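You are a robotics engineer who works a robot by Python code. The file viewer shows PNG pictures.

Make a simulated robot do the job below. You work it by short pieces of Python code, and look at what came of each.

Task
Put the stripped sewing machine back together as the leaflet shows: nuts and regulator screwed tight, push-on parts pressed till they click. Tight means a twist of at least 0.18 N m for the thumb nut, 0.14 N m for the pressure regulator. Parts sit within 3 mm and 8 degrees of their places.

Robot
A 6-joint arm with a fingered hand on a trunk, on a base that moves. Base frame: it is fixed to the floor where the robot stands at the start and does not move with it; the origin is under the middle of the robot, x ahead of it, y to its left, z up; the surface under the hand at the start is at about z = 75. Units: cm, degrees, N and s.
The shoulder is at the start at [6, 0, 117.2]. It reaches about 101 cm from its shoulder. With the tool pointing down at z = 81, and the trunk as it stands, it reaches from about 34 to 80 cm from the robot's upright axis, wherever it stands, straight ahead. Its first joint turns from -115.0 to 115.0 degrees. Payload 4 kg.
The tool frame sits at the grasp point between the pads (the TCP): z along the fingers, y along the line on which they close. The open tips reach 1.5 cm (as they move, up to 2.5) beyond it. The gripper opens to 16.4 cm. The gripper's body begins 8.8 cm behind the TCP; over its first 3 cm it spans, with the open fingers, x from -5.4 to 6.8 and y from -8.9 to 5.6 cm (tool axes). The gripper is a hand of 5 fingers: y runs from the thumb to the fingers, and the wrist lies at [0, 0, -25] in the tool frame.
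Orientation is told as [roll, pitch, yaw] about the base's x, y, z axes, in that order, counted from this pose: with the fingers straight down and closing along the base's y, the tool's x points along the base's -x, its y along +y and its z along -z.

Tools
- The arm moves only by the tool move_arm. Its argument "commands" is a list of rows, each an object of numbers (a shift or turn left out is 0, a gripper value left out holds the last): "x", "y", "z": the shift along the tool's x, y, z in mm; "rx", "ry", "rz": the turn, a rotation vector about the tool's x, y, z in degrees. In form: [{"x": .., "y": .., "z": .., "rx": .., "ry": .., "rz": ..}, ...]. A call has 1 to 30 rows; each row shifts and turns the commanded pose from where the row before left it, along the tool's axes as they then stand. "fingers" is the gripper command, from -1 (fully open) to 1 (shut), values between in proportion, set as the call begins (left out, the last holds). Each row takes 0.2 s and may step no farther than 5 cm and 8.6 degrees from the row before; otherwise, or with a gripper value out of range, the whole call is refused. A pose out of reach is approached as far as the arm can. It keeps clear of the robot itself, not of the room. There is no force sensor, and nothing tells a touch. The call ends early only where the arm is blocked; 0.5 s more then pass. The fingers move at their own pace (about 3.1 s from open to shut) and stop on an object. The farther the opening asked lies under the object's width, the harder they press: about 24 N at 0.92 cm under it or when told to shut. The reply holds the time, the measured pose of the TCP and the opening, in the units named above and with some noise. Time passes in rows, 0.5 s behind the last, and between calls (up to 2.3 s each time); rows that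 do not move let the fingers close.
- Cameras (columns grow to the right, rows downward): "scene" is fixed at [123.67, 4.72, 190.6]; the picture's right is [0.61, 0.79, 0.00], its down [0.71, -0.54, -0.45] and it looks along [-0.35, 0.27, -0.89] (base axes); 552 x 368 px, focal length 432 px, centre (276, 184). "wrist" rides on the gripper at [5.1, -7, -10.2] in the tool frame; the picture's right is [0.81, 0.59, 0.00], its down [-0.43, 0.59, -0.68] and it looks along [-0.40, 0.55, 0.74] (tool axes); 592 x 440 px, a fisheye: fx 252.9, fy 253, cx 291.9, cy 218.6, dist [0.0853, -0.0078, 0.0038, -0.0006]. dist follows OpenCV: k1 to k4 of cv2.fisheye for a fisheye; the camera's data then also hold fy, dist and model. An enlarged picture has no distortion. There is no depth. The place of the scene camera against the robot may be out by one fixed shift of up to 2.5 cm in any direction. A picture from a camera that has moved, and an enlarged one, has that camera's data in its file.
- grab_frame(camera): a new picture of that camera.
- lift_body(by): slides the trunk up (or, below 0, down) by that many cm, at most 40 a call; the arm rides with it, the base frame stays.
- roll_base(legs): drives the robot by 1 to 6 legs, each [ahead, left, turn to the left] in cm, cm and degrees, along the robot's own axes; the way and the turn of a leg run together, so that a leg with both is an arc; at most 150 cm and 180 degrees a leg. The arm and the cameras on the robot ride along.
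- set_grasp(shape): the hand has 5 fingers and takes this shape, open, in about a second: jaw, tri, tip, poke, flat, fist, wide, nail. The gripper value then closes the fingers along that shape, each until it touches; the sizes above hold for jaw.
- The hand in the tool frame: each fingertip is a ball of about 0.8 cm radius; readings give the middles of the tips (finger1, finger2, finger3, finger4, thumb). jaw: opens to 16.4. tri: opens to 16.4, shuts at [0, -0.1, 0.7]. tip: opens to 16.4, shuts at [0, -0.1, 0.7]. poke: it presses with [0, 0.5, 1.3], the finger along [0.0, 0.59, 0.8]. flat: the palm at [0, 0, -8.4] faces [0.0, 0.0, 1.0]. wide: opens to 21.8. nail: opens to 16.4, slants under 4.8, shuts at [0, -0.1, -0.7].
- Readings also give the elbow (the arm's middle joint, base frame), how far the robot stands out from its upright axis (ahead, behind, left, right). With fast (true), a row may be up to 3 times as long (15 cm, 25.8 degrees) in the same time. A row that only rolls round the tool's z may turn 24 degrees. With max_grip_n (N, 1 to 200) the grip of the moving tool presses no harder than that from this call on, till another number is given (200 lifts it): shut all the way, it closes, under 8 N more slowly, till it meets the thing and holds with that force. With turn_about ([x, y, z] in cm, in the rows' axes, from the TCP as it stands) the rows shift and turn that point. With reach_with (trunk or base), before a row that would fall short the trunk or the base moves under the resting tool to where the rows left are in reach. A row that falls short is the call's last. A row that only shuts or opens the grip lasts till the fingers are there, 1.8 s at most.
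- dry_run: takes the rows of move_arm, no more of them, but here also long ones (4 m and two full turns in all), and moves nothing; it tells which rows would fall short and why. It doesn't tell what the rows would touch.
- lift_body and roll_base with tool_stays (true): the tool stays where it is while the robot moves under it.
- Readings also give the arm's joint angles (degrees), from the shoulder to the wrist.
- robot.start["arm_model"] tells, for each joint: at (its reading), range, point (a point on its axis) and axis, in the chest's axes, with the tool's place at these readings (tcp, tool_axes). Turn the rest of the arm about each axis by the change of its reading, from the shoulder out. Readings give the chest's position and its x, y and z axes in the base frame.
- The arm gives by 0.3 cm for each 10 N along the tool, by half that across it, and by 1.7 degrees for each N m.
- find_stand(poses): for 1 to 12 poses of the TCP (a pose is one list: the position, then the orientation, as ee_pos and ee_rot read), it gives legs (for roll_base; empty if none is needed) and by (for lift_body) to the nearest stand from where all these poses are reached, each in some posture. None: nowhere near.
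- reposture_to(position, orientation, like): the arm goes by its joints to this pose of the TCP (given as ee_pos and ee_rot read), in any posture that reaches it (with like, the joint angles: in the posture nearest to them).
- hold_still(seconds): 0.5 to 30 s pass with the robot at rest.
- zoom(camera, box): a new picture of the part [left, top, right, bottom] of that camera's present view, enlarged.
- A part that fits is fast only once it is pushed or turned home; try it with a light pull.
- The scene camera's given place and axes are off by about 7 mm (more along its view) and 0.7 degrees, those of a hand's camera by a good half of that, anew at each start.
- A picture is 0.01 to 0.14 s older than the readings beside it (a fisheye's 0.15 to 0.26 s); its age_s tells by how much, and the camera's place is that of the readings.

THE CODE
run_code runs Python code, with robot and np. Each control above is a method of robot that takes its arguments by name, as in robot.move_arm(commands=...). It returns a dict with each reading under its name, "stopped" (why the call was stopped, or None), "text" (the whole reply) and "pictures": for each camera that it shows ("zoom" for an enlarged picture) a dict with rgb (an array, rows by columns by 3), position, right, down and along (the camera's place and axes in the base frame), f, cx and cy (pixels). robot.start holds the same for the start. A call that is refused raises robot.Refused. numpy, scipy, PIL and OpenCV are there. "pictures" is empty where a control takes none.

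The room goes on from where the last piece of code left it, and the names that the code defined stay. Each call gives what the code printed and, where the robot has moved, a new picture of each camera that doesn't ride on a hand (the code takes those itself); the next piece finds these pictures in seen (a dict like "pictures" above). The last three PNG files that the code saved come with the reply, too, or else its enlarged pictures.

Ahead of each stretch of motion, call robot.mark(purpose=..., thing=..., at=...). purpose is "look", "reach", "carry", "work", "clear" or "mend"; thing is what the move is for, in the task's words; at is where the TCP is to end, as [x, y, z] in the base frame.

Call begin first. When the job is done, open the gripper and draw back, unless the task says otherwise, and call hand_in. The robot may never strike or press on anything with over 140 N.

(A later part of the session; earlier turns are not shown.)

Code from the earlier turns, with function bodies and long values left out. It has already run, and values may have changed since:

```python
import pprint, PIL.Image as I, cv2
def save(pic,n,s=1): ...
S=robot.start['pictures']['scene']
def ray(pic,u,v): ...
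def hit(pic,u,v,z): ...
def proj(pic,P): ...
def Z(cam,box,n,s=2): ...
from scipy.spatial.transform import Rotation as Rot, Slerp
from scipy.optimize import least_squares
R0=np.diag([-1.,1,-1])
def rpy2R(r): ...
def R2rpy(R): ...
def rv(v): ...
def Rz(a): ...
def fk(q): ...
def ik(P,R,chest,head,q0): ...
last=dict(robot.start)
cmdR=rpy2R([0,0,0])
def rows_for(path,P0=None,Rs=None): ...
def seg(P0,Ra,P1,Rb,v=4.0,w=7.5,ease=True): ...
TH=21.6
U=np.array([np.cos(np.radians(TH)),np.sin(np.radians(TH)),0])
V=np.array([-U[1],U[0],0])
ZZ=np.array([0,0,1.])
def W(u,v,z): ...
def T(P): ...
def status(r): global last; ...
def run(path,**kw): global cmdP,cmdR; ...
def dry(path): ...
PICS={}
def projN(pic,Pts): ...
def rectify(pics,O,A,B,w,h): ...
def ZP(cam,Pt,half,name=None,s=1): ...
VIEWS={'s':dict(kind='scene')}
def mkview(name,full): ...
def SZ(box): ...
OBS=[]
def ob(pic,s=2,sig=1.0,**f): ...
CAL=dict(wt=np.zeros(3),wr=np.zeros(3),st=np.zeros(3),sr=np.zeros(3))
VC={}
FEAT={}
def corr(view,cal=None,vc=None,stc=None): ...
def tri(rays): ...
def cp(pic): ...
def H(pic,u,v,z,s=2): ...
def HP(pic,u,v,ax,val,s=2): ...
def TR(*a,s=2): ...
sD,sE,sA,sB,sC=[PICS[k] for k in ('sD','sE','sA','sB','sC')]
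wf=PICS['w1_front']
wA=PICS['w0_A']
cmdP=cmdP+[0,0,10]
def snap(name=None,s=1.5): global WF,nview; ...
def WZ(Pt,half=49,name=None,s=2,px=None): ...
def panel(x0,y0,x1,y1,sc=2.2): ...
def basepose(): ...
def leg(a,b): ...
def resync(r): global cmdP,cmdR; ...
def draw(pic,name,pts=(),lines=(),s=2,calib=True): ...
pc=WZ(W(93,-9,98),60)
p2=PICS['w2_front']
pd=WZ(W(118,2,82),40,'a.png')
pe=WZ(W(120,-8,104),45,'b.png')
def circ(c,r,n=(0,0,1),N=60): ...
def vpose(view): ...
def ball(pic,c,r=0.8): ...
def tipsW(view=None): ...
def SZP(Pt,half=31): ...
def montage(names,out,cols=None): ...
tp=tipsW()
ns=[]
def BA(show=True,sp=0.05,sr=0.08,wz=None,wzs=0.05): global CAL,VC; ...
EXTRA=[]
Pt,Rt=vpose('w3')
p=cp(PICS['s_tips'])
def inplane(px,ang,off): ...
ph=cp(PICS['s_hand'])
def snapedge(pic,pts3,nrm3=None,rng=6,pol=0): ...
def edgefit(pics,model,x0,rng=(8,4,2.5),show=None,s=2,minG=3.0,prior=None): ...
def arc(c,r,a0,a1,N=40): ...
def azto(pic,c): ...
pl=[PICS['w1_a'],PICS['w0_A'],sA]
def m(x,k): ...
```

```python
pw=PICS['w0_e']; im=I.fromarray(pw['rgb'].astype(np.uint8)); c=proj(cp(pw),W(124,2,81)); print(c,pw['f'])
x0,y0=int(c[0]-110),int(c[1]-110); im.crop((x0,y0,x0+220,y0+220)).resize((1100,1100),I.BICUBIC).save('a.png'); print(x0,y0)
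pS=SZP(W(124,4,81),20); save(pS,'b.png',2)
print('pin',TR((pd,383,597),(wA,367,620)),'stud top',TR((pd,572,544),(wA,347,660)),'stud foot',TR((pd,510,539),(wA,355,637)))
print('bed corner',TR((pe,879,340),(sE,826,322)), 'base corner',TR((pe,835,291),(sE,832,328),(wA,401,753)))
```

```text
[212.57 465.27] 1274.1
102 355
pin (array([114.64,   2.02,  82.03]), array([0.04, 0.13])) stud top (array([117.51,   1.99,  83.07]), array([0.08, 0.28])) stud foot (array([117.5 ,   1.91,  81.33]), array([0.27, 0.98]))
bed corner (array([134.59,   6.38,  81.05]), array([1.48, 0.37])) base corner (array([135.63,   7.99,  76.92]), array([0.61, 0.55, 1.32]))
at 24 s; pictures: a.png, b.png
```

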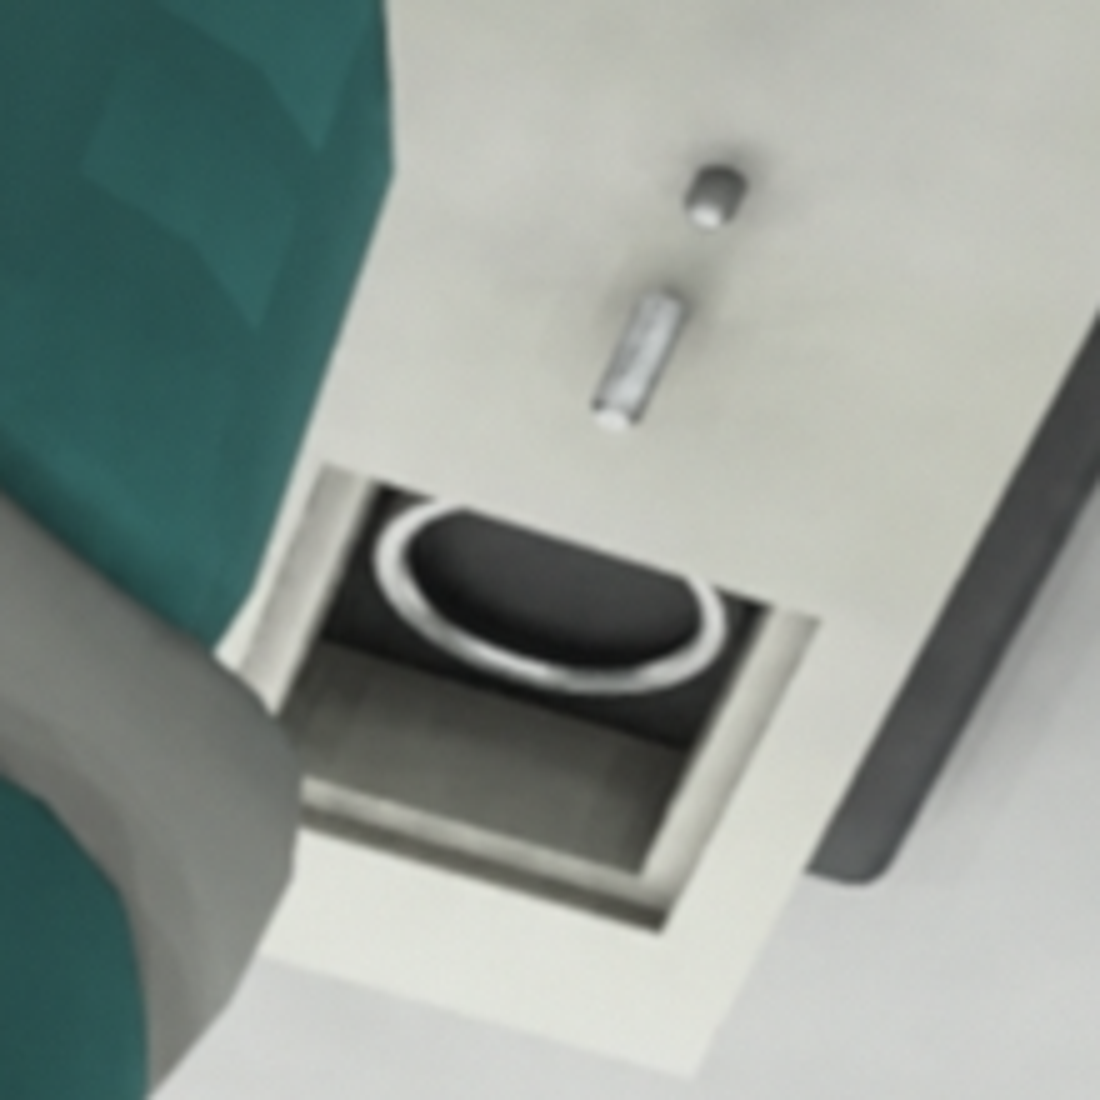

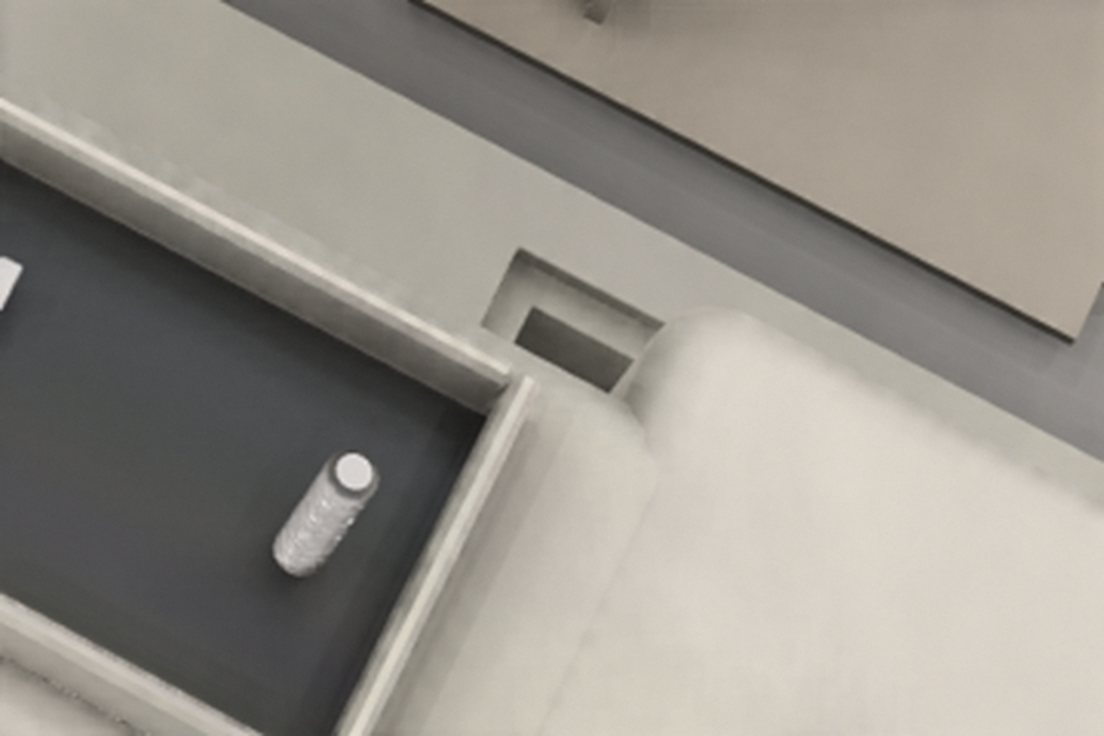

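```python
f=lambda x,y:(2*(102+x/5),2*(355+y/5))
c1=TR((pw,*f(820,620)),(pS,520,249)); print('rim corner',c1); zb=c1[0][2]
for n,q in dict(a=(323,462),b=(820,620),c=(662,933),bedc=(693,1078)).items(): print(n,H(pw,*f(*q),zb))
print('ledge inner corner',H(pS,534,306,zb-.4),H(pw,*f(640,875),zb-.4),H(pw,*f(373,480),zb-.4))
ui=H(pw,*f(640,875),zb-.4)[0]
print('floor',HP(pw,*f(688,750),0,ui),HP(pw,*f(322,641),0,ui))
uc=(H(pw,*f(820,620),zb)[0]+H(pw,*f(662,933),zb)[0])/2
print('ring',[HP(pw,*f(*q),0,uc) for q in [(376,545),(409,555),(700,622),(726,630),(552,590)]])
```

```text
rim corner (array([122.83,   5.2 ,  81.49]), array([0.35, 0.06]))
a [122.9   -0.86  81.49]
b [122.86   5.23  81.49]
c [131.07   5.33  81.49]
bedc [134.43   6.59  81.49]
ledge inner corner [123.38   4.68  81.09] [130.53   4.76  81.09] [123.56  -0.27  81.09]
floor [130.53   4.69  79.1 ] [130.53  -0.1   79.18]
ring [array([126.96,   0.04,  79.81]), array([126.96,   0.45,  79.8 ]), array([126.96,   4.06,  79.43]), array([126.96,   4.39,  79.43]), array([126.96,   2.22,  79.65])]
at 24 s; pictures: none, as the robot has not moved
```

```python
im=I.fromarray(p2['rgb'].astype(np.uint8)); im.crop((320,160,520,360)).resize((1000,1000),I.BICUBIC).save('a.png')
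print('slot',TR((wf,952,705),(pe,773,760),(p2,2*444,2*282)),TR((wf,953,842),(pe,910,788),(p2,2*444,2*353)))
print('head bottom front corners',HP(pe,812,695,1,-3.2),HP(p2,2*483,2*252,1,-3.2),HP(p2,2*430,2*221,1,-3.2),HP(p2,2*350,2*247,0,123))
for n,q in dict(nb_low=(438,189),nb_top=(438,222),pb_low=(397,199),pb_top=(397,229),toe=(429,188),heel=(390,198)).items(): print(n,HP(p2,2*q[0],2*q[1],0,127.1))
print('tension stud',TR((wf,847,775),(p2,2*383,2*312)))
print('arm bottom front',HP(wf,600,615,1,-4.6),HP(wf,880,690,1,-4.6),'fillet',HP(wf,533,485,1,-5))
print('gusset',TR((wA,650,430),(pe,12,545)),TR((wA,513,662),(pe,543,293)))
sG=SZ([270,105,460,255]); print(TR((sG,252,408),(wA,650,430)),TR((sG,637,602),(wA,513,662)),TR((sG,957,446),(wA,398,1108)),TR((sG,168,66),(wA,680,757)), H(sG,765,692,75.6),HP(sG,775,373,0,121))
print('shaft',TR((sD,252,197),(pc,150,757)),HP(pc,385,680,1,-8.5),'dial shaft end',TR((pc,607,12),(wf,440,405)))
```

```text
slot (array([125.36,  -2.82,  95.31]), array([0.2 , 0.5 , 0.22])) (array([125.15,  -2.68, 100.79]), array([0.05, 0.66, 0.17]))
head bottom front corners [131.58  -3.2   90.25] [131.29  -3.2   90.89] [124.14  -3.2   90.57] [123.   -10.25  90.94]
nb_low [127.1   -4.65  86.21]
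nb_top [127.1   -4.66  89.17]
pb_low [127.1   -8.97  85.7 ]
pb_top [127.1   -8.89  88.46]
toe [127.1   -5.59  85.8 ]
heel [127.1   -9.73  85.35]
tension stud (array([120.17,  -4.25,  98.61]), array([0.75, 0.55]))
arm bottom front [106.94  -4.6   95.07] [122.7   -4.6   94.77] fillet [103.54  -5.    91.1 ]
gusset (array([97.23, 11.41, 76.01]), array([0.17, 0.36])) (array([121.99,  11.72,  76.14]), array([0.18, 0.37]))
(array([97.51, 11.44, 75.71]), array([0.16, 0.15])) (array([122.42,  11.81,  75.87]), array([0.37, 0.57])) (array([130.85,  14.79, 101.65]), array([0.46, 0.94])) (array([ 89.2 ,  14.5 , 101.47]), array([0.42, 0.28])) [130.87  10.74  75.6 ] [121.    -0.11 124.99]
shaft (array([86.13, -8.59, 97.7 ]), array([0.29, 0.07])) [90.45 -8.5  97.7 ] dial shaft end (array([96.39, -1.56, 91.44]), array([0.26, 0.8 ]))
at 24 s; pictures: a.png
```

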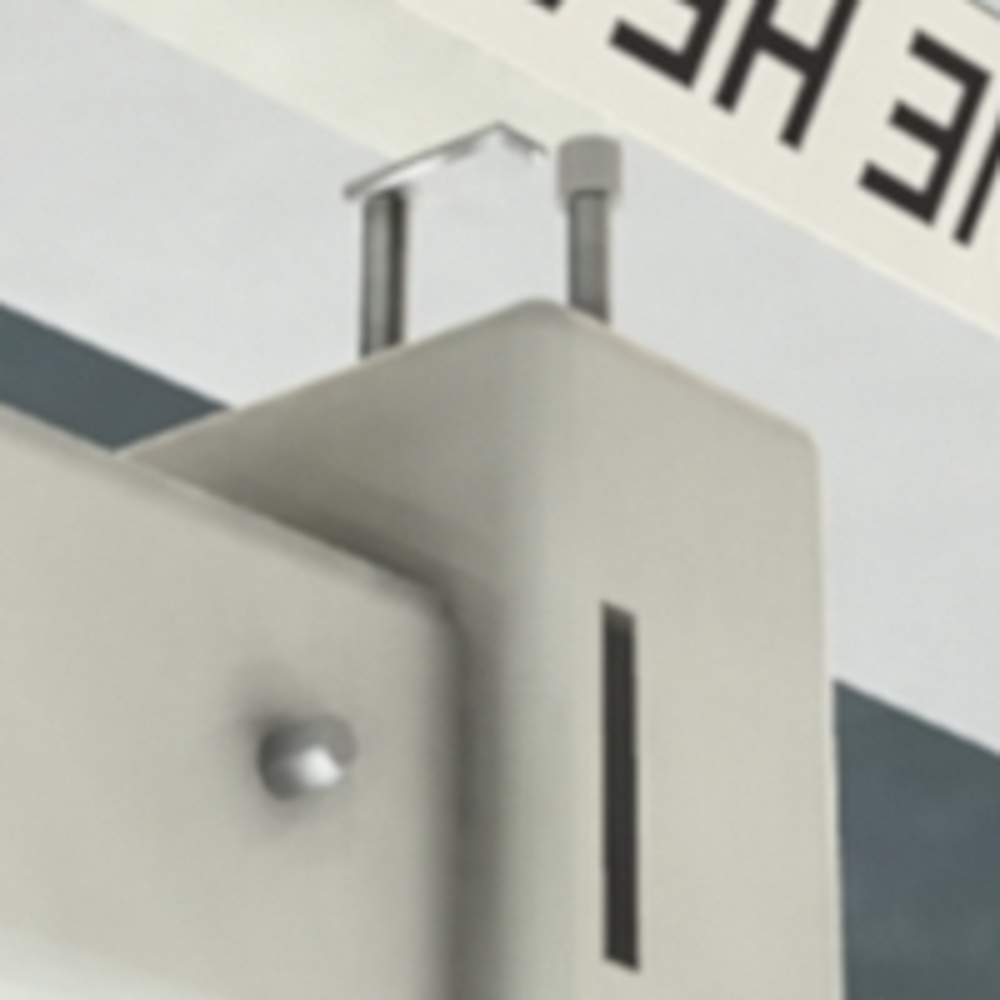

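```python
MA=0.75
def RT(psi,tilt=0,taz=0):
    a=np.radians(taz); lean=np.cos(a)*U+np.sin(a)*V
    return rv(np.cross(ZZ,lean)*tilt)@Rz(TH+psi-90)@R0
def box(u0,u1,v0,v1,z0,z1,rad=0,mach=True):
    c=np.array([(u0+u1)/2,(v0+v1)/2,(z0+z1)/2]); 
    if mach: c[1]+=(c[0]-127)*np.radians(MA)
    return ('box',W(*c),Rz(TH+(MA if mach else 0)),np.array([u1-u0,v1-v0,z1-z0])/2-rad,rad)
def cyl(u,v,z0,z1,r,axis=None):
    return ('cyl',W(u,v,(z0+z1)/2),np.eye(3),(z1-z0)/2,r)
ZT=75.2; ZB=81.4
OB=dict(table=box(53.9,192,-31.3,33,72,ZT),plate=box(89,135.8,-14.4,8,ZT,76.9),bed=box(90.3,134.5,-13.1,6.5,76,ZB),
 pillar=box(90.7,102.2,-13.3,-2.2,78,103.4,1),arm=box(100,124,-11.8,-4.4,94.8,103.4,.7),head=box(123,131.4,-12.8,-2.8,90.4,103.4,.8),
 tray=box(105.8,122.4,-10.9,-5.3,103,104.8),stA=cyl(107.1,-8.3,103,106.7,.35),stB=cyl(121,-8.1,103,106.7,.35),stR=cyl(127.6,-8,103,105,.4),
 spst=cyl(94.5,-8.35,103,104.5,.35),boss=cyl(100.25,-8.3,103,104.2,1.2),shaft=box(86,91,-8.75,-7.55,97.1,98.3,.5),foot=box(126.2,128,-9.8,-4.2,85.4,91),
 fillet=box(102,105,-11,-5,91,95),gstud=cyl(117.5,2,81,83.1,.35),gpin=cyl(114.65,2,81,82.05,.3),tstud=box(119.7,120.6,-5,-3.6,98.1,99.1),dshaft=box(95.9,96.9,-3,-1.1,91,91.9))
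_b=W(110,29.9,ZT+.3); _t=W(110,14.55,101.6); _e=(_t-_b)/np.linalg.norm(_t-_b); _u=Rz(MA)@U; _e=_e-(_e@_u)*_u; _e/=np.linalg.norm(_e)
OB['leaf']=('box',(_b+_t)/2,np.c_[_u,_e,np.cross(_u,_e)],np.array([20.95,np.linalg.norm(_t-_b)/2,.3]),0)
for n,uu in (('gusA',97.4),('gusB',122.3)):
    for k in range(5): OB[n+str(k)]=box(uu-.2,uu+.2,11.8+k*1.3,29-(k+1)*2.2,ZT,ZT+(k+1)*3.9)
PARTS=dict(p_case=cyl(82.82,13.52,ZT,76.5,1.8),p_bob=cyl(74.29,21.66,ZT,76.4,1.3),p_wheel=cyl(81.9,23.4,ZT,77.3,3.8),p_hub=cyl(81.9,23.4,ZT,78.5,2),p_cap=cyl(67.8,23.5,ZT,76.7,1.5),
 p_spool=cyl(59.9,26,ZT,80.7,1.7),p_reg=cyl(59.1,19.4,ZT,78,1.4),p_ten=cyl(80.4,3.4,ZT,78.9,1.5),p_nut1=cyl(81.7,-8.45,ZT,76.7,1.3),p_nut2=cyl(81,-16.9,ZT,76.7,1.3),p_nut3=cyl(76.9,-26.7,ZT,76.7,1.3),
 p_dial=cyl(59.1,-9.3,ZT,77.3,2.4),p_orange=cyl(70.3,-27.5,ZT,77.5,1.6),p_pin=cyl(94.5,-24.3,ZT,83,.9),p_felt=cyl(87.1,-25,ZT,78.5,2.4),
 p_rack=box(67.5,76.7,-19.5,19,ZT,76.1,mach=False),p_cover=box(67.3,73,-17,-.2,77.2,77.7,mach=False),p_np=box(67.3,74,.6,7.3,76.5,77.7,mach=False),p_sl=box(69.5,75.5,8.5,16.6,76.4,77.8,mach=False),
 p_guide=box(56.4,60.4,-2.6,4.9,ZT,76.4,mach=False),p_red=box(60.3,63.5,8.5,13,ZT,76.3,mach=False),p_face=box(56.2,64,-29.3,-18.5,ZT,77.2,mach=False))
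OB.update(PARTS)
def sdf(o,X):
    q=(X-o[1])@o[2]
    if o[0]=='box':
        d=abs(q)-o[3]; return np.linalg.norm(np.maximum(d,0),axis=1)+np.minimum(d.max(1),0)-o[4]
    d=np.c_[np.hypot(q[:,0],q[:,1])-o[4],abs(q[:,2])-o[3]]; return np.linalg.norm(np.maximum(d,0),axis=1)+np.minimum(d.max(1),0)
FAZ=[-18,54,126,198,270]
def tipz(r): return np.interp(r,[.8,2.5,4.5,6.5,9],[.7,1.3,1.6,1.45,.7])
RW=5.0; RF=5.0
def handspheres(width,shape='jaw'):
    S_=[]; r=width/2+.8
    for i,a in enumerate(FAZ):
        e=np.array([np.cos(np.radians(a)),np.sin(np.radians(a))])
        if shape!='jaw' and i in (0,3): J=[(4.5,-9),(7.9,-5.4),(10.2,-2.9),(11.7,-.95)]
        else: J=[(4.5,-9),(np.interp(r,[.8,9],[4.0,7.3]),-4.3),(np.interp(r,[.8,9],[2.2,8.5]),tipz(r)-2.3),(r,tipz(r))]
        for k in range(3):
            for t in np.linspace(0,1,5)[:-1]:
                p=np.array(J[k])*(1-t)+np.array(J[k+1])*t; S_.append((*(e*p[0]),p[1],1.0,'f%d'%(i+1)))
        S_.append((*(e*J[3][0]),J[3][1],.8,'tip%d'%(i+1)))
    for a in range(0,360,18):
        e=np.array([np.cos(np.radians(a)),np.sin(np.radians(a))]); S_.append((*(e*3.5),-10.3,1.9,'palm')); S_.append((*(e*2.4),-12.6,2.0,'palm'))
    for z in (-15,-17): S_.append((0,0,z,3.1,'flange'))
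    S_.append((0,0,-20.5,4.0,'wrist')); S_.append((0,0,-25,RW,'wrist'))
    S_.append((5.3,-7.2,-10.6,2.2,'cam'))
    for t in (.2,.5): S_.append((2+3.3*t,-2.8-4.4*t,-14.5+3*t,1.2,'cam'))
    return np.array([s[:4] for s in S_]),[s[4] for s in S_]
def clear(P,R,width,shape='jaw',skip=(),q=None,base=None,top=3):
    Sp,lab=handspheres(width,shape); X=P+Sp[:,:3]@R.T; rad=Sp[:,3]; lab=list(lab)
    if q is not None:
        ch,hd=base; pts=[ch+Rz(hd)@p for p in fk(q)[2]]; t=np.linspace(0,.9,12)[:,None]
        fa=pts[4]+(pts[3]-pts[4])*0; A=pts[5]; B=pts[4]+(pts[4]-pts[5])*.45
        X=np.r_[X,A+(B-A)*t]; rad=np.r_[rad,np.full(12,RF)]; lab+=['forearm']*12
    out=[]
    for n,o in OB.items():
        if n in skip: continue
        d=sdf(o,X)-rad; k=d.argmin(); out.append((round(float(d[k]),1),n,lab[k]))
    return sorted(out)[:top]
def curbase(): return np.array(last['chest position']),last['robot x, y, heading'][2]
def standbase(u,v,h,z=127.2): return W(u,v,z),h+TH
def check(path,width,shape='jaw',skip=(),base=None,q0=None,verbose=False):
    base=base or curbase(); q=np.array(last['joint angles'] if q0 is None else q0); worst={}; ws=np.broadcast_to(width,(len(path),)); emax=0; qs=[]
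    for (P,R),wd in zip(path,ws):
        q,e=ik(P,R,base[0],base[1],q); emax=max(emax,e); qs.append(q)
        c=clear(P,R,wd,shape,skip,q,base,4)
        if verbose: print(T(P),np.round(q),round(e,2),c[:2])
        for d,n,l in c:
            if n not in worst or d<worst[n][0]: worst[n]=(d,n,l)
    qs=np.array(qs); print('ikerr %.2f'%emax,'q end',np.round(q),'j6',np.round([qs[:,5].min(),qs[:,5].max()]),'maxstep',np.round(abs(np.diff(np.r_[[last['joint angles'] if q0 is None else q0],qs],axis=0)).max()),sorted(worst.values())[:4]); return q
def spline(wps,v=4.0,w=7.5,rnd=0.35):
    """through way-points (P,R) from the commanded pose, corners rounded, eased at both ends"""
    pts=[(cmdP,cmdR)]+list(wps) if not isinstance(wps,tuple) else list(wps); Ps=[]; Rs=[]
    Ls=[max(np.linalg.norm(b[0]-a[0])/v,np.degrees(Rot.from_matrix(a[1].T@b[1]).magnitude())/w,1e-3) for a,b in zip(pts,pts[1:])]
    def lerp(a,b,t): return a[0]+(b[0]-a[0])*t, a[1]@Rot.from_rotvec(Rot.from_matrix(a[1].T@b[1]).as_rotvec()*t).as_matrix()
    dense=[pts[0]]
    for i in range(len(Ls)):
        f0=0 if i==0 else min(rnd,rnd*Ls[i-1]/Ls[i]*1.5,1.5/Ls[i]); f1=0 if i==len(Ls)-1 else min(rnd,rnd*Ls[i+1]/Ls[i]*1.5,1.5/Ls[i])
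        if i>0:
            b=lerp(pts[i],pts[i+1],f0)
            for t in np.linspace(0,1,13)[1:]: dense.append(lerp(lerp(a,pts[i],t),lerp(pts[i],b,t),t))
        for t in np.linspace(f0,1-f1,25)[1:]: dense.append(lerp(pts[i],pts[i+1],t))
        a=dense[-1]
    s=np.r_[0,np.cumsum([max(np.linalg.norm(b[0]-a[0])/v,np.degrees(Rot.from_matrix(a[1].T@b[1]).magnitude())/w,1e-9) for a,b in zip(dense,dense[1:])])]
    n=s[-1]
    if n>2: N=int(np.ceil(n+1)); sp=np.ones(N); sp[0]=sp[-1]=.5
    else: N=int(np.ceil(n)); sp=np.ones(N)
    out=[]
    for t in np.cumsum(sp)/sp.sum()*n:
        k=min(np.searchsorted(s,t-1e-9),len(s)-1); k=max(k,1); out.append(lerp(dense[k-1],dense[k],min(1,(t-s[k-1])/(s[k]-s[k-1]))))
    return out
def G(width): return float(np.clip(1-width/8.2,-1,1))
Rh=RT(-54,6,200)
path=spline([(W(78,10,104),Rh),(W(81,12.5,85),Rh)])
check(path,np.maximum(5.4,16.4-1.06*np.arange(1,len(path)+1)),verbose=True)
```

```text
[ 80.31   6.82 118.43] [ 18.   4.   0. 120.   9.  48. -44.] 0.0 [(15.0, 'leaf', 'tip1'), (16.2, 'pillar', 'tip2')]
[ 79.75   7.59 114.95] [ 19.   7.   0. 121.   9.  47. -49.] 0.0 [(11.8, 'leaf', 'tip1'), (13.6, 'pillar', 'tip2')]
[ 79.2    8.35 111.47] [ 19.  12.   0. 121.   9.  45. -53.] 0.0 [(9.1, 'leaf', 'tip1'), (11.8, 'pillar', 'tip2')]
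[ 78.68   9.11 107.99] [ 20.  16.   0. 121.   8.  43. -57.] 0.0 [(7.1, 'leaf', 'tip1'), (11.2, 'pillar', 'tip2')]
[ 78.46   9.79 104.45] [ 20.  21.   0. 121.   8.  41. -60.] 0.0 [(6.1, 'leaf', 'tip1'), (11.5, 'pillar', 'f2')]
[ 78.59  10.38 100.9 ] [ 20.  25.   0. 121.   8.  37. -61.] 0.0 [(6.0, 'leaf', 'f1'), (12.2, 'pillar', 'f2')]
[79.05 10.87 97.36] [ 20.  30.   0. 122.   9.  32. -62.] 0.0 [(5.9, 'leaf', 'f1'), (12.7, 'pillar', 'f2')]
[79.61 11.34 93.83] [ 19.  34.   0. 122.  10.  28. -63.] 0.0 [(5.7, 'leaf', 'f1'), (12.5, 'bed', 'tip2')]
[80.16 11.8  90.3 ] [ 19.  39.   0. 122.  12.  23. -65.] 0.0 [(5.0, 'leaf', 'palm'), (9.3, 'p_ten', 'tip3')]
[80.72 12.27 86.77] [ 18.  45.   0. 121.  14.  19. -67.] 0.0 [(4.9, 'leaf', 'palm'), (6.5, 'p_sl', 'tip4')]
[81.  12.5 85. ] [ 18.  47.   0. 120.  16.  17. -69.] 0.0 [(5.0, 'leaf', 'palm'), (5.1, 'p_sl', 'tip4')]
ikerr 0.00 q end [ 18.  47.   0. 120.  16.  17. -69.] j6 [17. 48.] maxstep 5.0 [(4.9, 'leaf', 'palm'), (5.1, 'p_sl', 'tip4'), (5.4, 'p_ten', 'tip3'), (6.4, 'p_rack', 'tip4')]
at 24 s; pictures: none, as the robot has not moved
```

```python
robot.mark(purpose='reach',thing='bobbin case',at=list(map(float,W(82.8,13.5,77.7))))
r=robot.set_grasp(shape='jaw')
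Rh=RT(-54,0,0)
path=spline([(W(80,11,104),RT(-58,3,180)),(W(82.4,13.2,84),Rh)])
check(path,np.maximum(5.4,16.4-1.06*np.arange(1,len(path)+1)))
r=run(path,fingers=G(5.4)); print(r['fingertips'])
w=snap('a.png',1.5)
p=SZ([200,30,350,170]); draw(p,'b.png',pts=[cmdP+cmdR@np.array([0,0,z]) for z in (0,-8.8,-18,-25)],lines=[ball(p,t) for t in tipsW()],s=2.5); PICS['s_arm']=p
```

```text
ikerr 0.00 q end [ 13.  47.   0. 124.  -1.   9. -48.] j6 [ 9. 48.] maxstep 6.0 [(2.5, 'leaf', 'palm'), (5.1, 'p_sl', 'tip4'), (5.4, 'p_case', 'tip1'), (5.5, 'p_ten', 'tip3')]
t 28.2 stop None T [82.73 12.92 83.9 ] err(uvz) [ 0.33 -0.28 -0.1 ] rot [-0.1, 0.0, -122.4] rerr [ 0.05  0.08 -0.  ] w 5.32 q [12.8, 47.4, 0.0, 123.7, -0.6, 8.9, -47.4]
[[3.28, -1.11, 0.72], [2.11, 2.7, 0.7], [-2.09, 2.76, 0.69], [-3.28, -1.12, 0.73], [-0.02, -3.51, 0.72]]
at 28 s; pictures: scene, a.png, b.png
```

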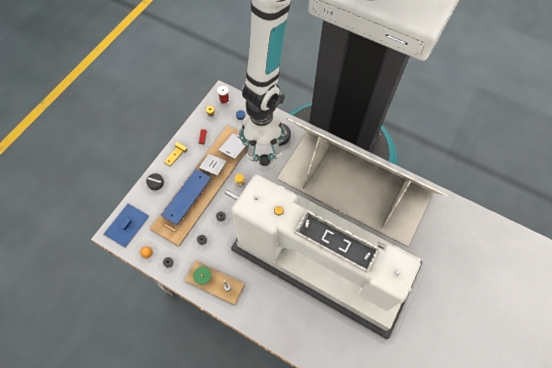

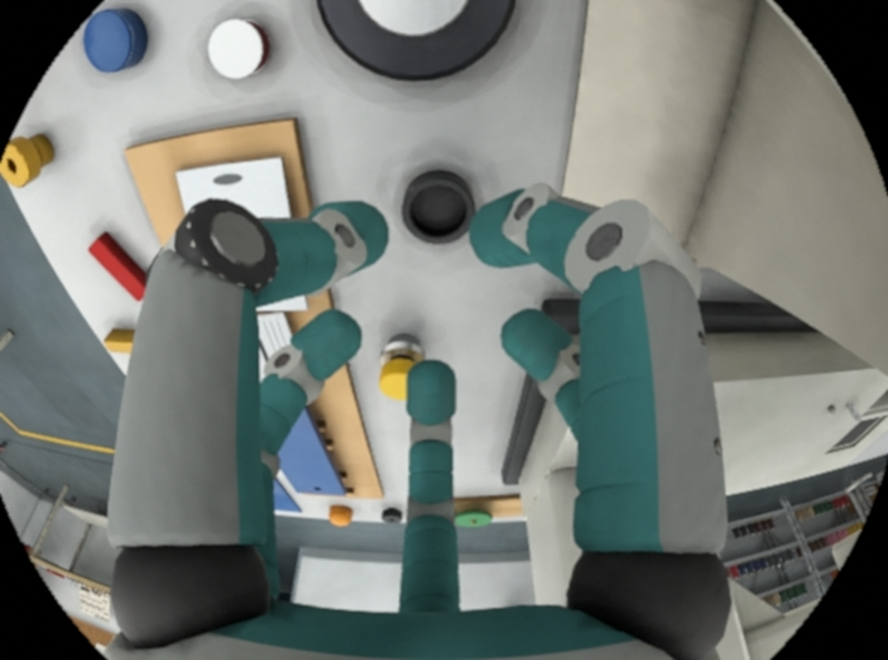

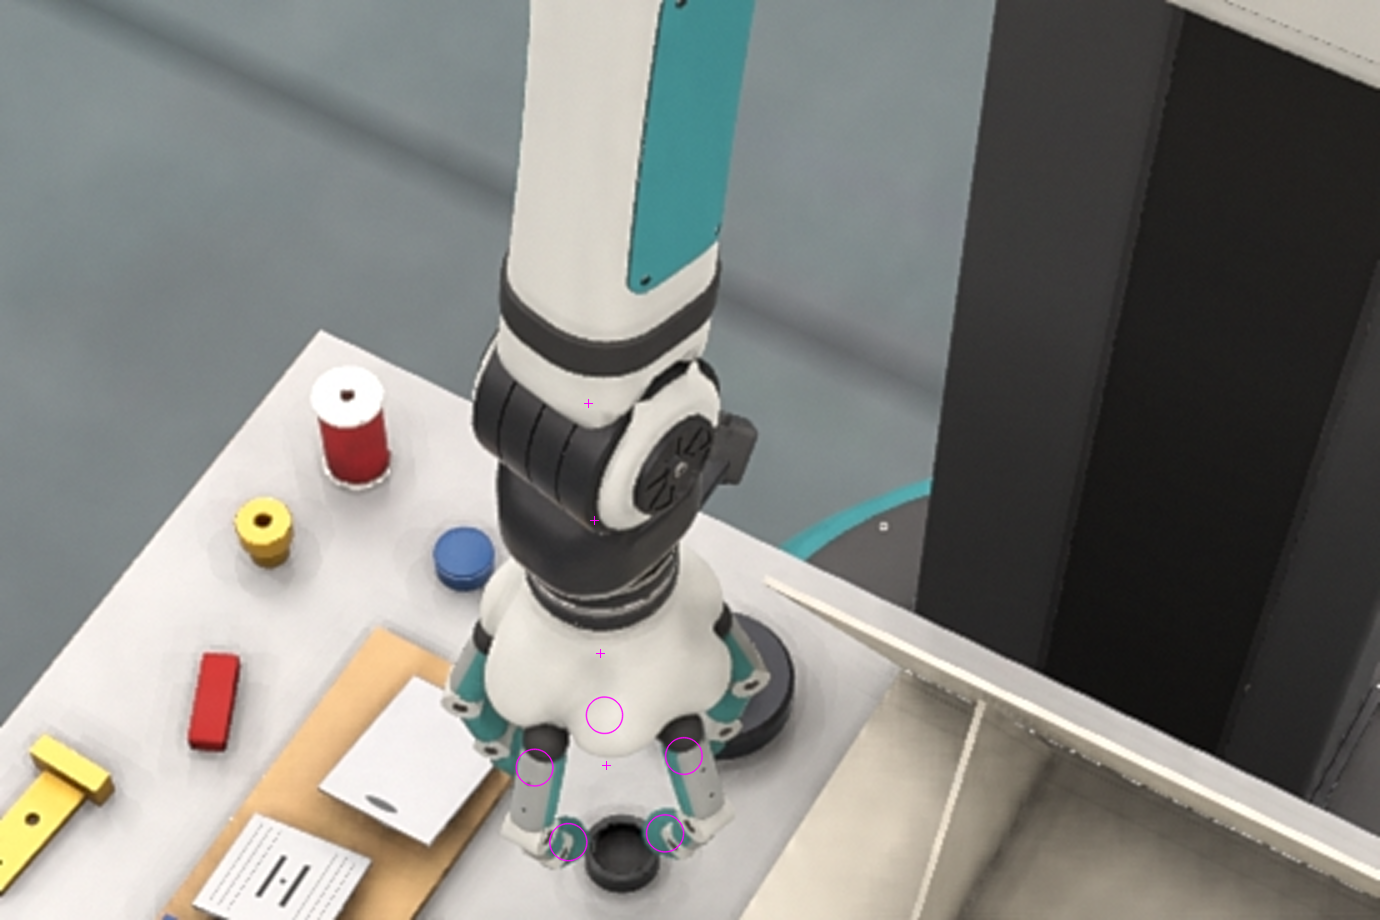

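```python
v=VIEWS[WF['view']]; print(WF['view'],T(v['P']),T(v['read'][0]),T(v['cmd'][0]),np.degrees(Rot.from_matrix(v['R']@v['cmd'][1].T).as_rotvec()))
ch,hd=curbase(); pf_,Rf_,pts=fk(last['joint angles']); print('fk',T(ch+Rz(hd)@pf_))
pa=WZ(W(82.8,13.5,76.3),49); draw(pa,'a.png',list(FEAT),s=1.5); PICS['w4_a']=pa
pb=WZ(W(70,21,76.3),75); draw(pb,'b.png',list(FEAT)); PICS['w4_b']=pb
pc4=WZ(W(82,-20,76.3),55); draw(pc4,'c.png',list(FEAT)); PICS['w4_c']=pc4
```

```text
w4 [82.76 12.98 83.77] [82.73 12.92 83.9 ] [82.4 13.2 84. ] [-0.16  0.08 -0.01]
fk [82.49 13.02 84.09]
at 28 s; pictures: a.png, b.png, c.png
```

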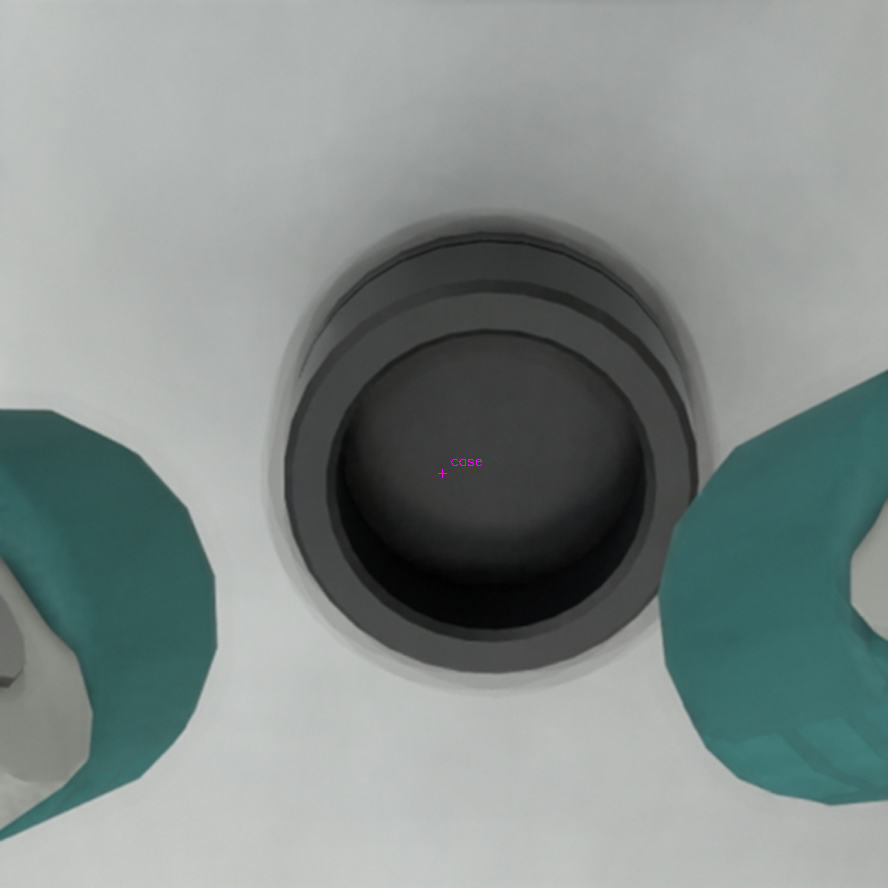

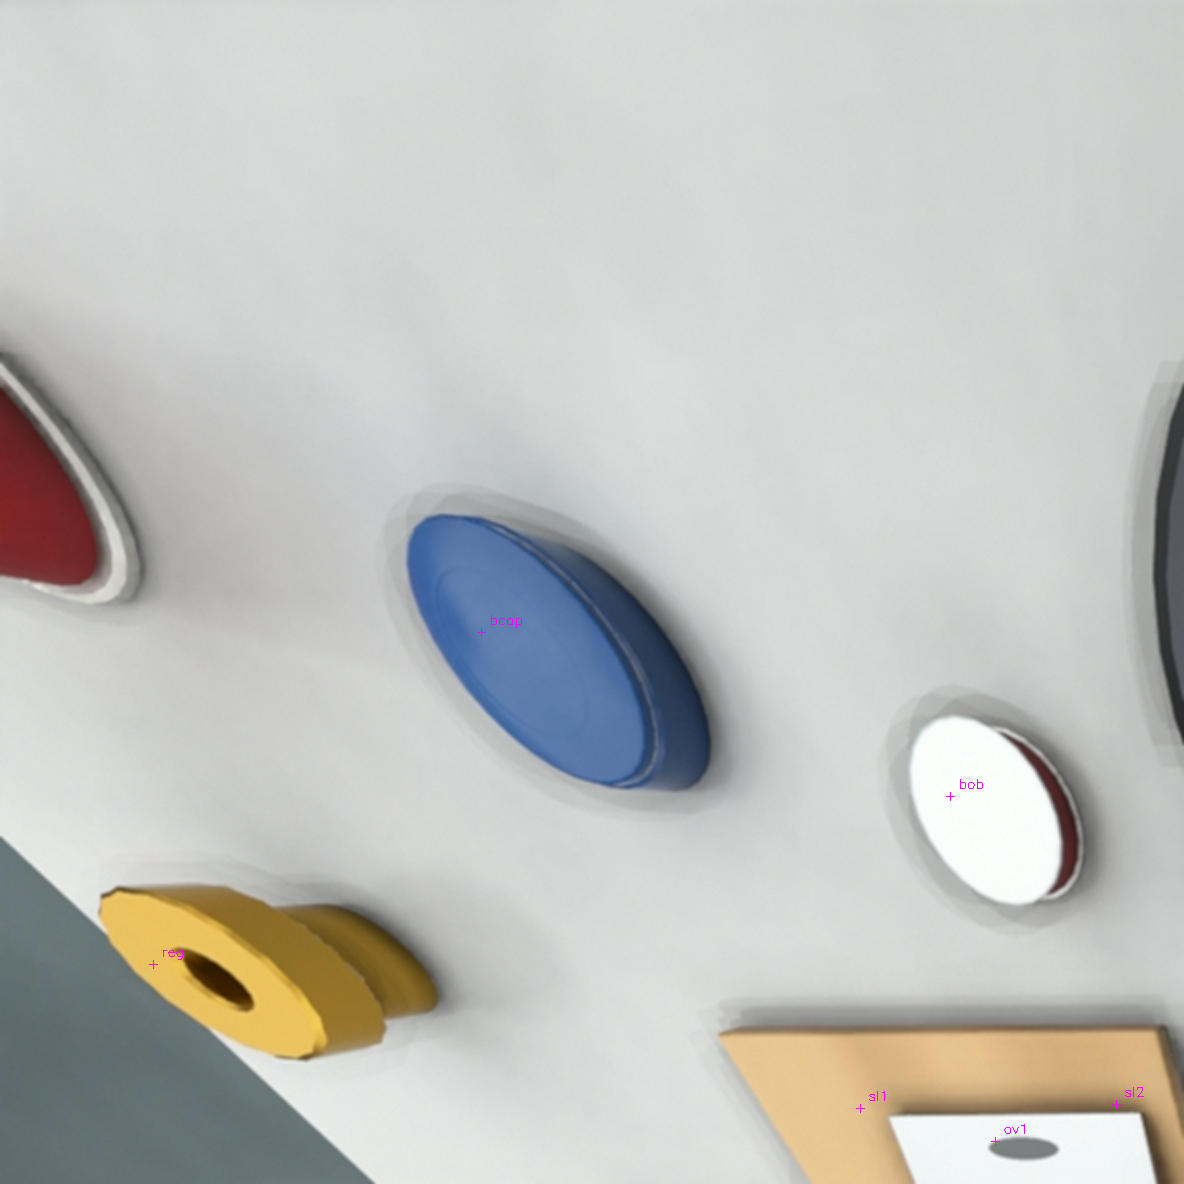

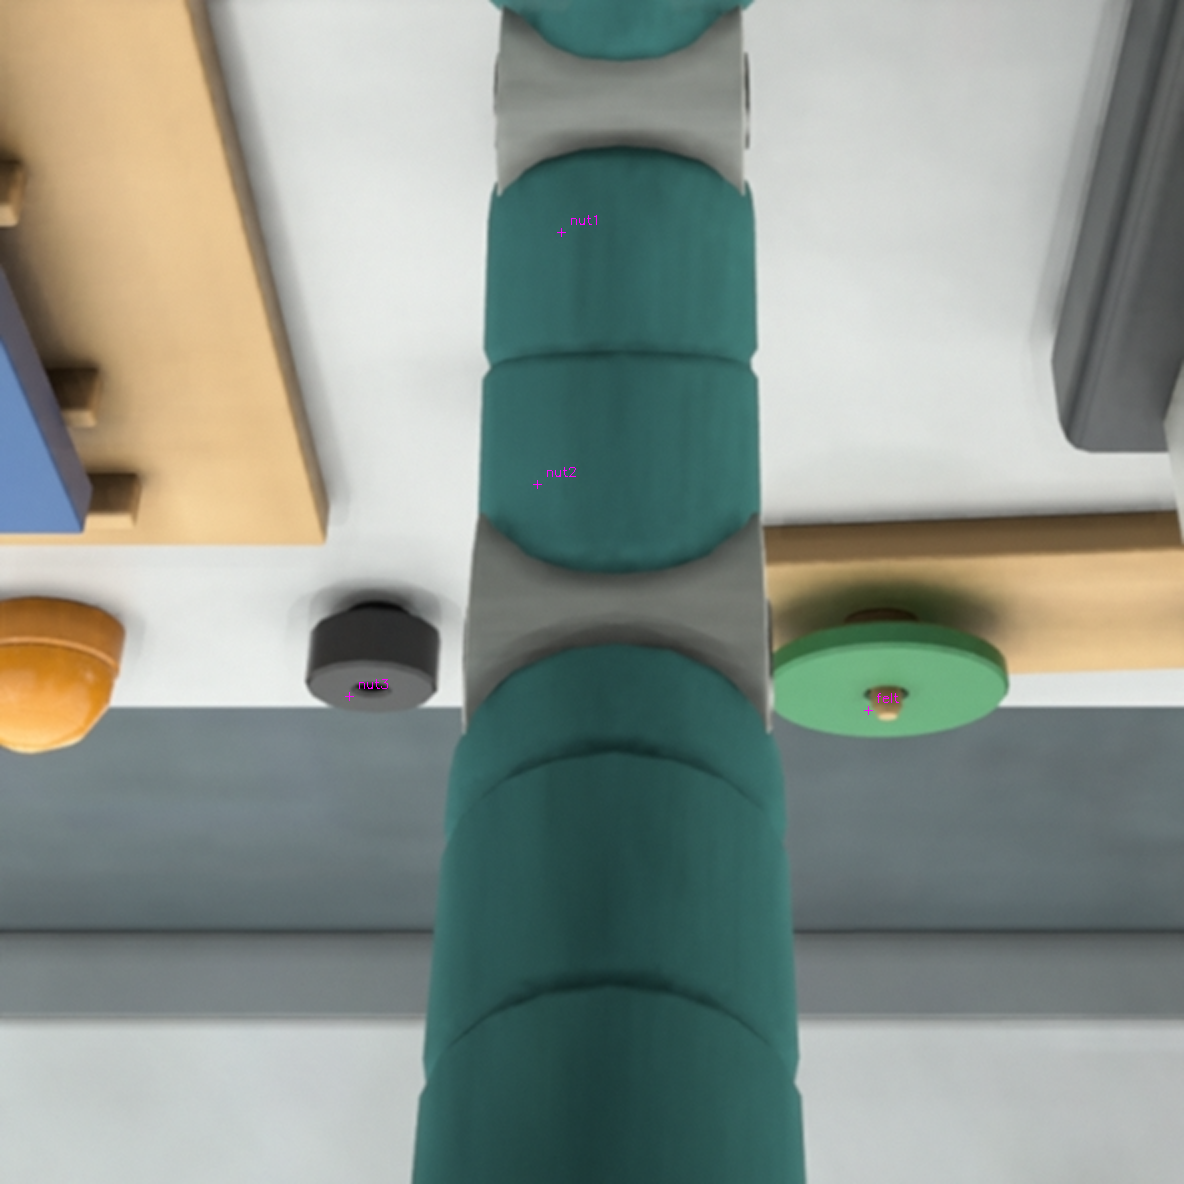

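```python
ns=[]; FZ={}
for n,c,h in [('thD',(230,156),22),('thK',(156,157),32),('f1D',(350,138),22),('f1K',(402,160),32),('f4D',(188,240),18),('f2D',(385,240),18)]:
    FZ[n]=WZ(None,h,px=c); save(FZ[n],n+'.png',400/592); ns.append(n+'.png')
montage(ns,'a.png',3)
```

```text
at 28 s; pictures: a.png
```

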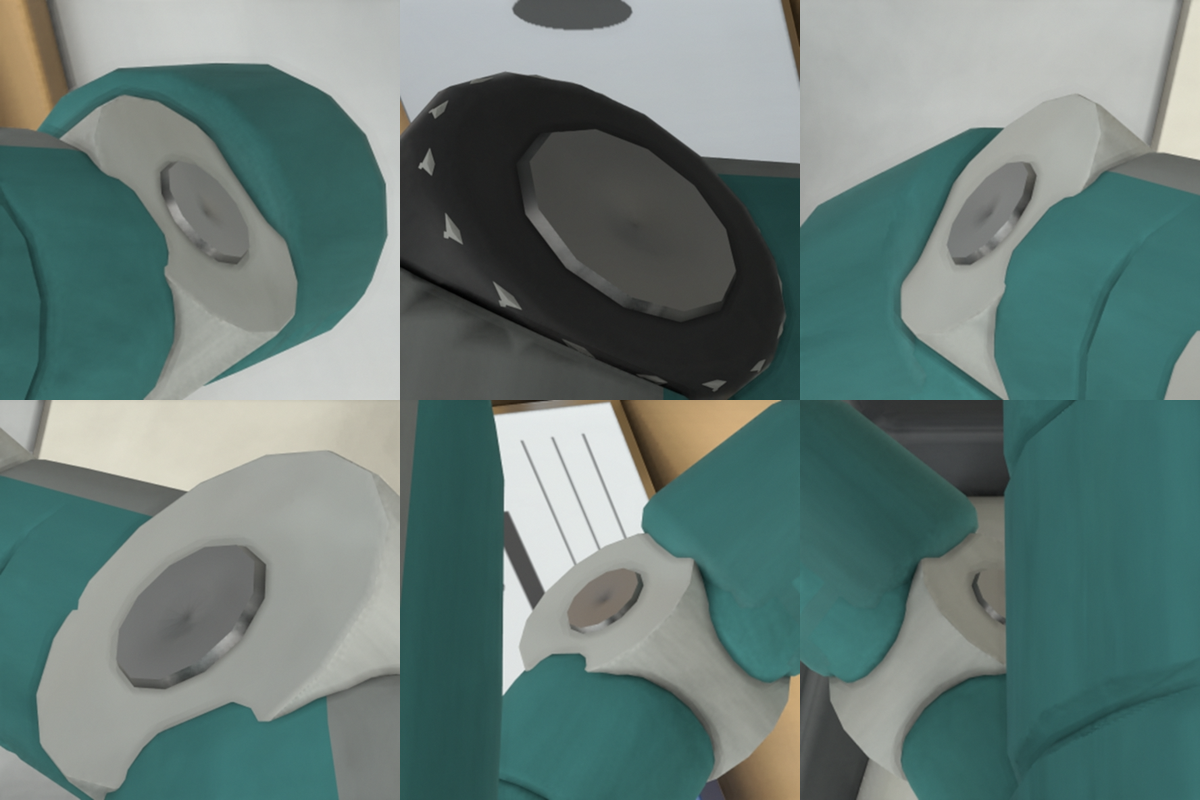

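```python
def toolray(pic,u,v):
    o,d=ray(pic,u,v); v_=VIEWS[pic['view']]; return v_['R'].T@(o-v_['P']),v_['R'].T@d
k=592/400
HOBS=[('D',270,+1,toolray(FZ['thD'],208*k,213*k),.06),('D',342,-1,toolray(FZ['f1D'],186*k,215*k),.03),('D',198,+1,toolray(FZ['f4D'],203*k,197*k),.03),('D',54,-1,toolray(FZ['f2D'],211*k,197*k),.05),
      ('D',126,+1,toolray(pc4,495/2,97/2),.03),('D',126,-1,toolray(pc4,749/2,100/2),.03),
      ('K',342,-1,toolray(FZ['f1K'],185*k,220*k),.03),('K',126,+1,toolray(pc4,464/2,650/2),.03),('K',126,-1,toolray(pc4,772/2,645/2),.03)]
def handres(cal,out=False):
    res=[]
    for n in 'DK':
        rs=[]
        for m_,az,sd,(o,d),sg in HOBS:
            if m_!=n: continue
            M=np.diag([1,sd,1])@Rz(-az); rs.append((M@(o+cal['wt']),M@rv(cal['wr'])@d,1/sg))
        X=tri(rs); r_=[np.cross(X-o,d)*w_ for o,d,w_ in rs]; res+=r_
        if out: print(n,X,[round(np.linalg.norm(x)/w_[2]*10,2) for x,w_ in zip(r_,rs)])
    return np.concatenate(res)
_v=VIEWS['w4']; _wc=_v['P']+_v['R']@np.array([0,0,-25.]); _ax=Rz(curbase()[1]-last['joint angles'][0])@np.array([0,1.,0]); _o,_d=ray(PICS['s_arm'],680/2.5,468/2.5)
def wristres(cal):
    o=_o+cal['st']; d=rv(cal['sr'])@_d; n=np.cross(d,_ax); return [(o-_wc)@n/np.linalg.norm(n)/0.1]
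EXTRA[:]=[handres,wristres]
def obcirc(pic,name,c0,r,arcs=(0,360),rng=(30,8,3),show=None):
    x=edgefit([pic],lambda x,k:[arc(W(*x),r,*arcs,N=60)],c0,rng=rng,show=show); u,v=proj(cp(pic),W(*x)); ob(pic,s=1,**{name:(u,v)}); return x
OBS[:]=[o for o in OBS if o[0] not in('case','bcap')]
for p_ in pl: obcirc(p_,'case',[82.82,13.52,76.5],1.36,rng=(6,3))
o_=H(pa,491,482,76.5,1.5); obcirc(pa,'case',o_,1.36,rng=(10,4),show='a.png')
o_=H(pb,987,812,76.4); obcirc(pb,'bob',o_,1.26,rng=(8,3))
ob(pb,sl1=(889,1116),sl2=(1141,1113),ov1=(1024,1148),reg=(216,980))
ob(pc4,nut3=(372,688))
BA(True)
handres(CAL,True); print(wristres(CAL)); print({k:v for k,v in VC.items()})
```

```text
fit [82.97 13.3  76.25] n 60 inl 60 med 0.23
fit [73.94 10.59 89.68] n 50 inl 45 med 0.11
fit [ 90.69   1.54 102.28] n 55 inl 51 med 0.26
fit [83.16 13.33 76.24] n 55 inl 40 med 0.56
fit [74.67 21.43 76.16] n 60 inl 60 med 0.2
cost 50.34 cal [ 0.04  0.27  1.37  0.06  0.08 -0.19  0.59  1.77 -0.41 -0.26 -0.84 -0.2 ] 
  sd [0.05 0.09 0.23 0.09 0.09 0.13 0.42 0.31 0.3  0.14 0.18 0.14]
bob [74.34 21.64 75.49] s:0.4 w0:0.5 w0:0.4 w1:0.0 w4:0.3
boss [100.58  -8.51 103.04] s:0.1 w1:0.2 w2:0.3
case [82.94 13.5  75.62] w1:0.4 w0:0.4 s:0.1 w4:0.0
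cv1 [70.22 -1.91 76.73] s:0.2 w0:0.8 w3:0.1 w3:0.1
cv2 [ 70.37 -15.94  76.78] s:0.1 w0:0.4 w3:0.1
d2 [97.99 -2.63 94.15] w3:0.0 w1:0.1 w2:0.1
d3 [96.63 -2.66 94.16] w3:0.2 w1:0.4 w2:0.4
d4 [95.22 -2.64 94.17] w3:0.0 w1:0.2 w2:0.5
dl1 [ 57.17 -10.03  76.41] s:0.1 w0:0.2 w1:0.3
dl2 [61.13 -9.07 76.38] s:0.0 w0:0.1
felt [ 87.42 -25.42  76.65] w3:0.2 s:0.4
fp1 [ 56.33 -18.98  74.63] s:0.1 w0:0.4 w1:1.1 w3:0.3
fp2 [ 64.04 -18.86  74.61] s:0.1 w3:0.0
fp3 [ 64.22 -29.71  74.74] s:0.2 w1:0.7 w3:0.2
fp4 [ 56.44 -29.85  74.67] s:0.3 w1:0.9 w3:0.3
g1 [58.45  0.99 74.94] s:0.2 w0:0.1 w1:0.3 w3:0.3
g2 [58.29 -1.81 74.96] s:0.1 w0:0.7 w1:0.2 w3:0.2
nh [70.78  3.81 76.18] s:0.1 w0:0.5 w3:0.1
np1 [67.4   6.34 75.52] s:0.1 w0:0.5 w3:0.1
np2 [73.37  7.14 75.47] s:0.3 w0:0.6 w3:0.3
np3 [74.2   1.28 76.72] s:0.3 w0:1.1 w3:0.2
np4 [68.23  0.48 76.77] s:0.3 w0:0.4 w3:0.3
nut1 [81.9  -8.68 75.84] s:0.1 w0:0.2 w3:0.0
nut2 [ 81.26 -17.18  75.83] s:0.2 w0:0.6 w3:0.1
nut3 [ 77.18 -27.09  75.89] w3:0.1 s:0.1 w4:0.1
ov1 [72.62 15.76 75.69] s:0.2 w0:0.8 w1:0.3 w4:0.3
ov2 [72.67  9.2  76.82] s:0.2 w0:0.3 w3:0.1
reg [59.14 19.31 77.  ] s:0.3 w0:0.5 w4:0.4
sl1 [69.62 16.42 75.47] s:0.5 w0:0.3 w1:0.2 w4:0.0
sl2 [75.6  16.5  75.42] s:0.5 w0:1.6 w1:0.2 w4:0.2
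sl3 [75.68  8.49 76.9 ] s:0.3 w0:0.3 w3:0.2
sl4 [69.71  8.38 76.88] s:0.3 w0:0.4 w3:0.3
spool [59.87 26.02 79.71] s:0.1 w0:0.2
spst [ 94.75  -8.56 103.33] w3:0.0 s:0.2
stA [107.48  -8.47 105.57] s:0.2 w1:0.3 w2:0.5
stB [121.5   -8.28 105.59] s:0.4 w1:0.5 w2:0.6
stR [128.18  -8.19 103.86] s:0.3 w1:0.4 w2:0.3
tc1 [53.42 32.12 74.08] s:0.2 w0:0.6
tc2 [ 54.44 -32.7   74.36] w3:0.1 w1:0.3
ten [80.63  3.22 77.91] w3:0.3 s:0.4
tr1 [106.16  -5.78 103.6 ] s:1.2 w1:1.0
tr2 [122.82  -5.56 103.72] s:0.1 w1:0.1
tr4 [106.21 -11.37 103.66] s:0.0 w1:0.0
wheel [82.03 23.43 77.56] s:0.2 w0:0.7 w0:0.4 w1:0.1
D [ 5.    0.88 -0.42] [np.float64(6.02), np.float64(1.03), np.float64(0.53), np.float64(0.74), np.float64(0.28), np.float64(0.3)]
K [ 6.21  0.93 -3.52] [np.float64(0.49), np.float64(0.28), np.float64(0.31)]
[np.float64(0.397491172360609)]
{'w0': array([ 0.03, -0.01, -0.  , -0.02, -0.08, -0.04]), 'w1': array([-0.01,  0.05, -0.01,  0.01,  0.09,  0.06]), 'w2': array([-0.01, -0.  ,  0.  , -0.  , -0.02, -0.02]), 'w3': array([ 0.04, -0.02, -0.02,  0.02, -0.12,  0.02]), 'w4': array([-0.05, -0.  ,  0.04, -0.01,  0.05, -0.03])}
at 28 s; pictures: a.png
```

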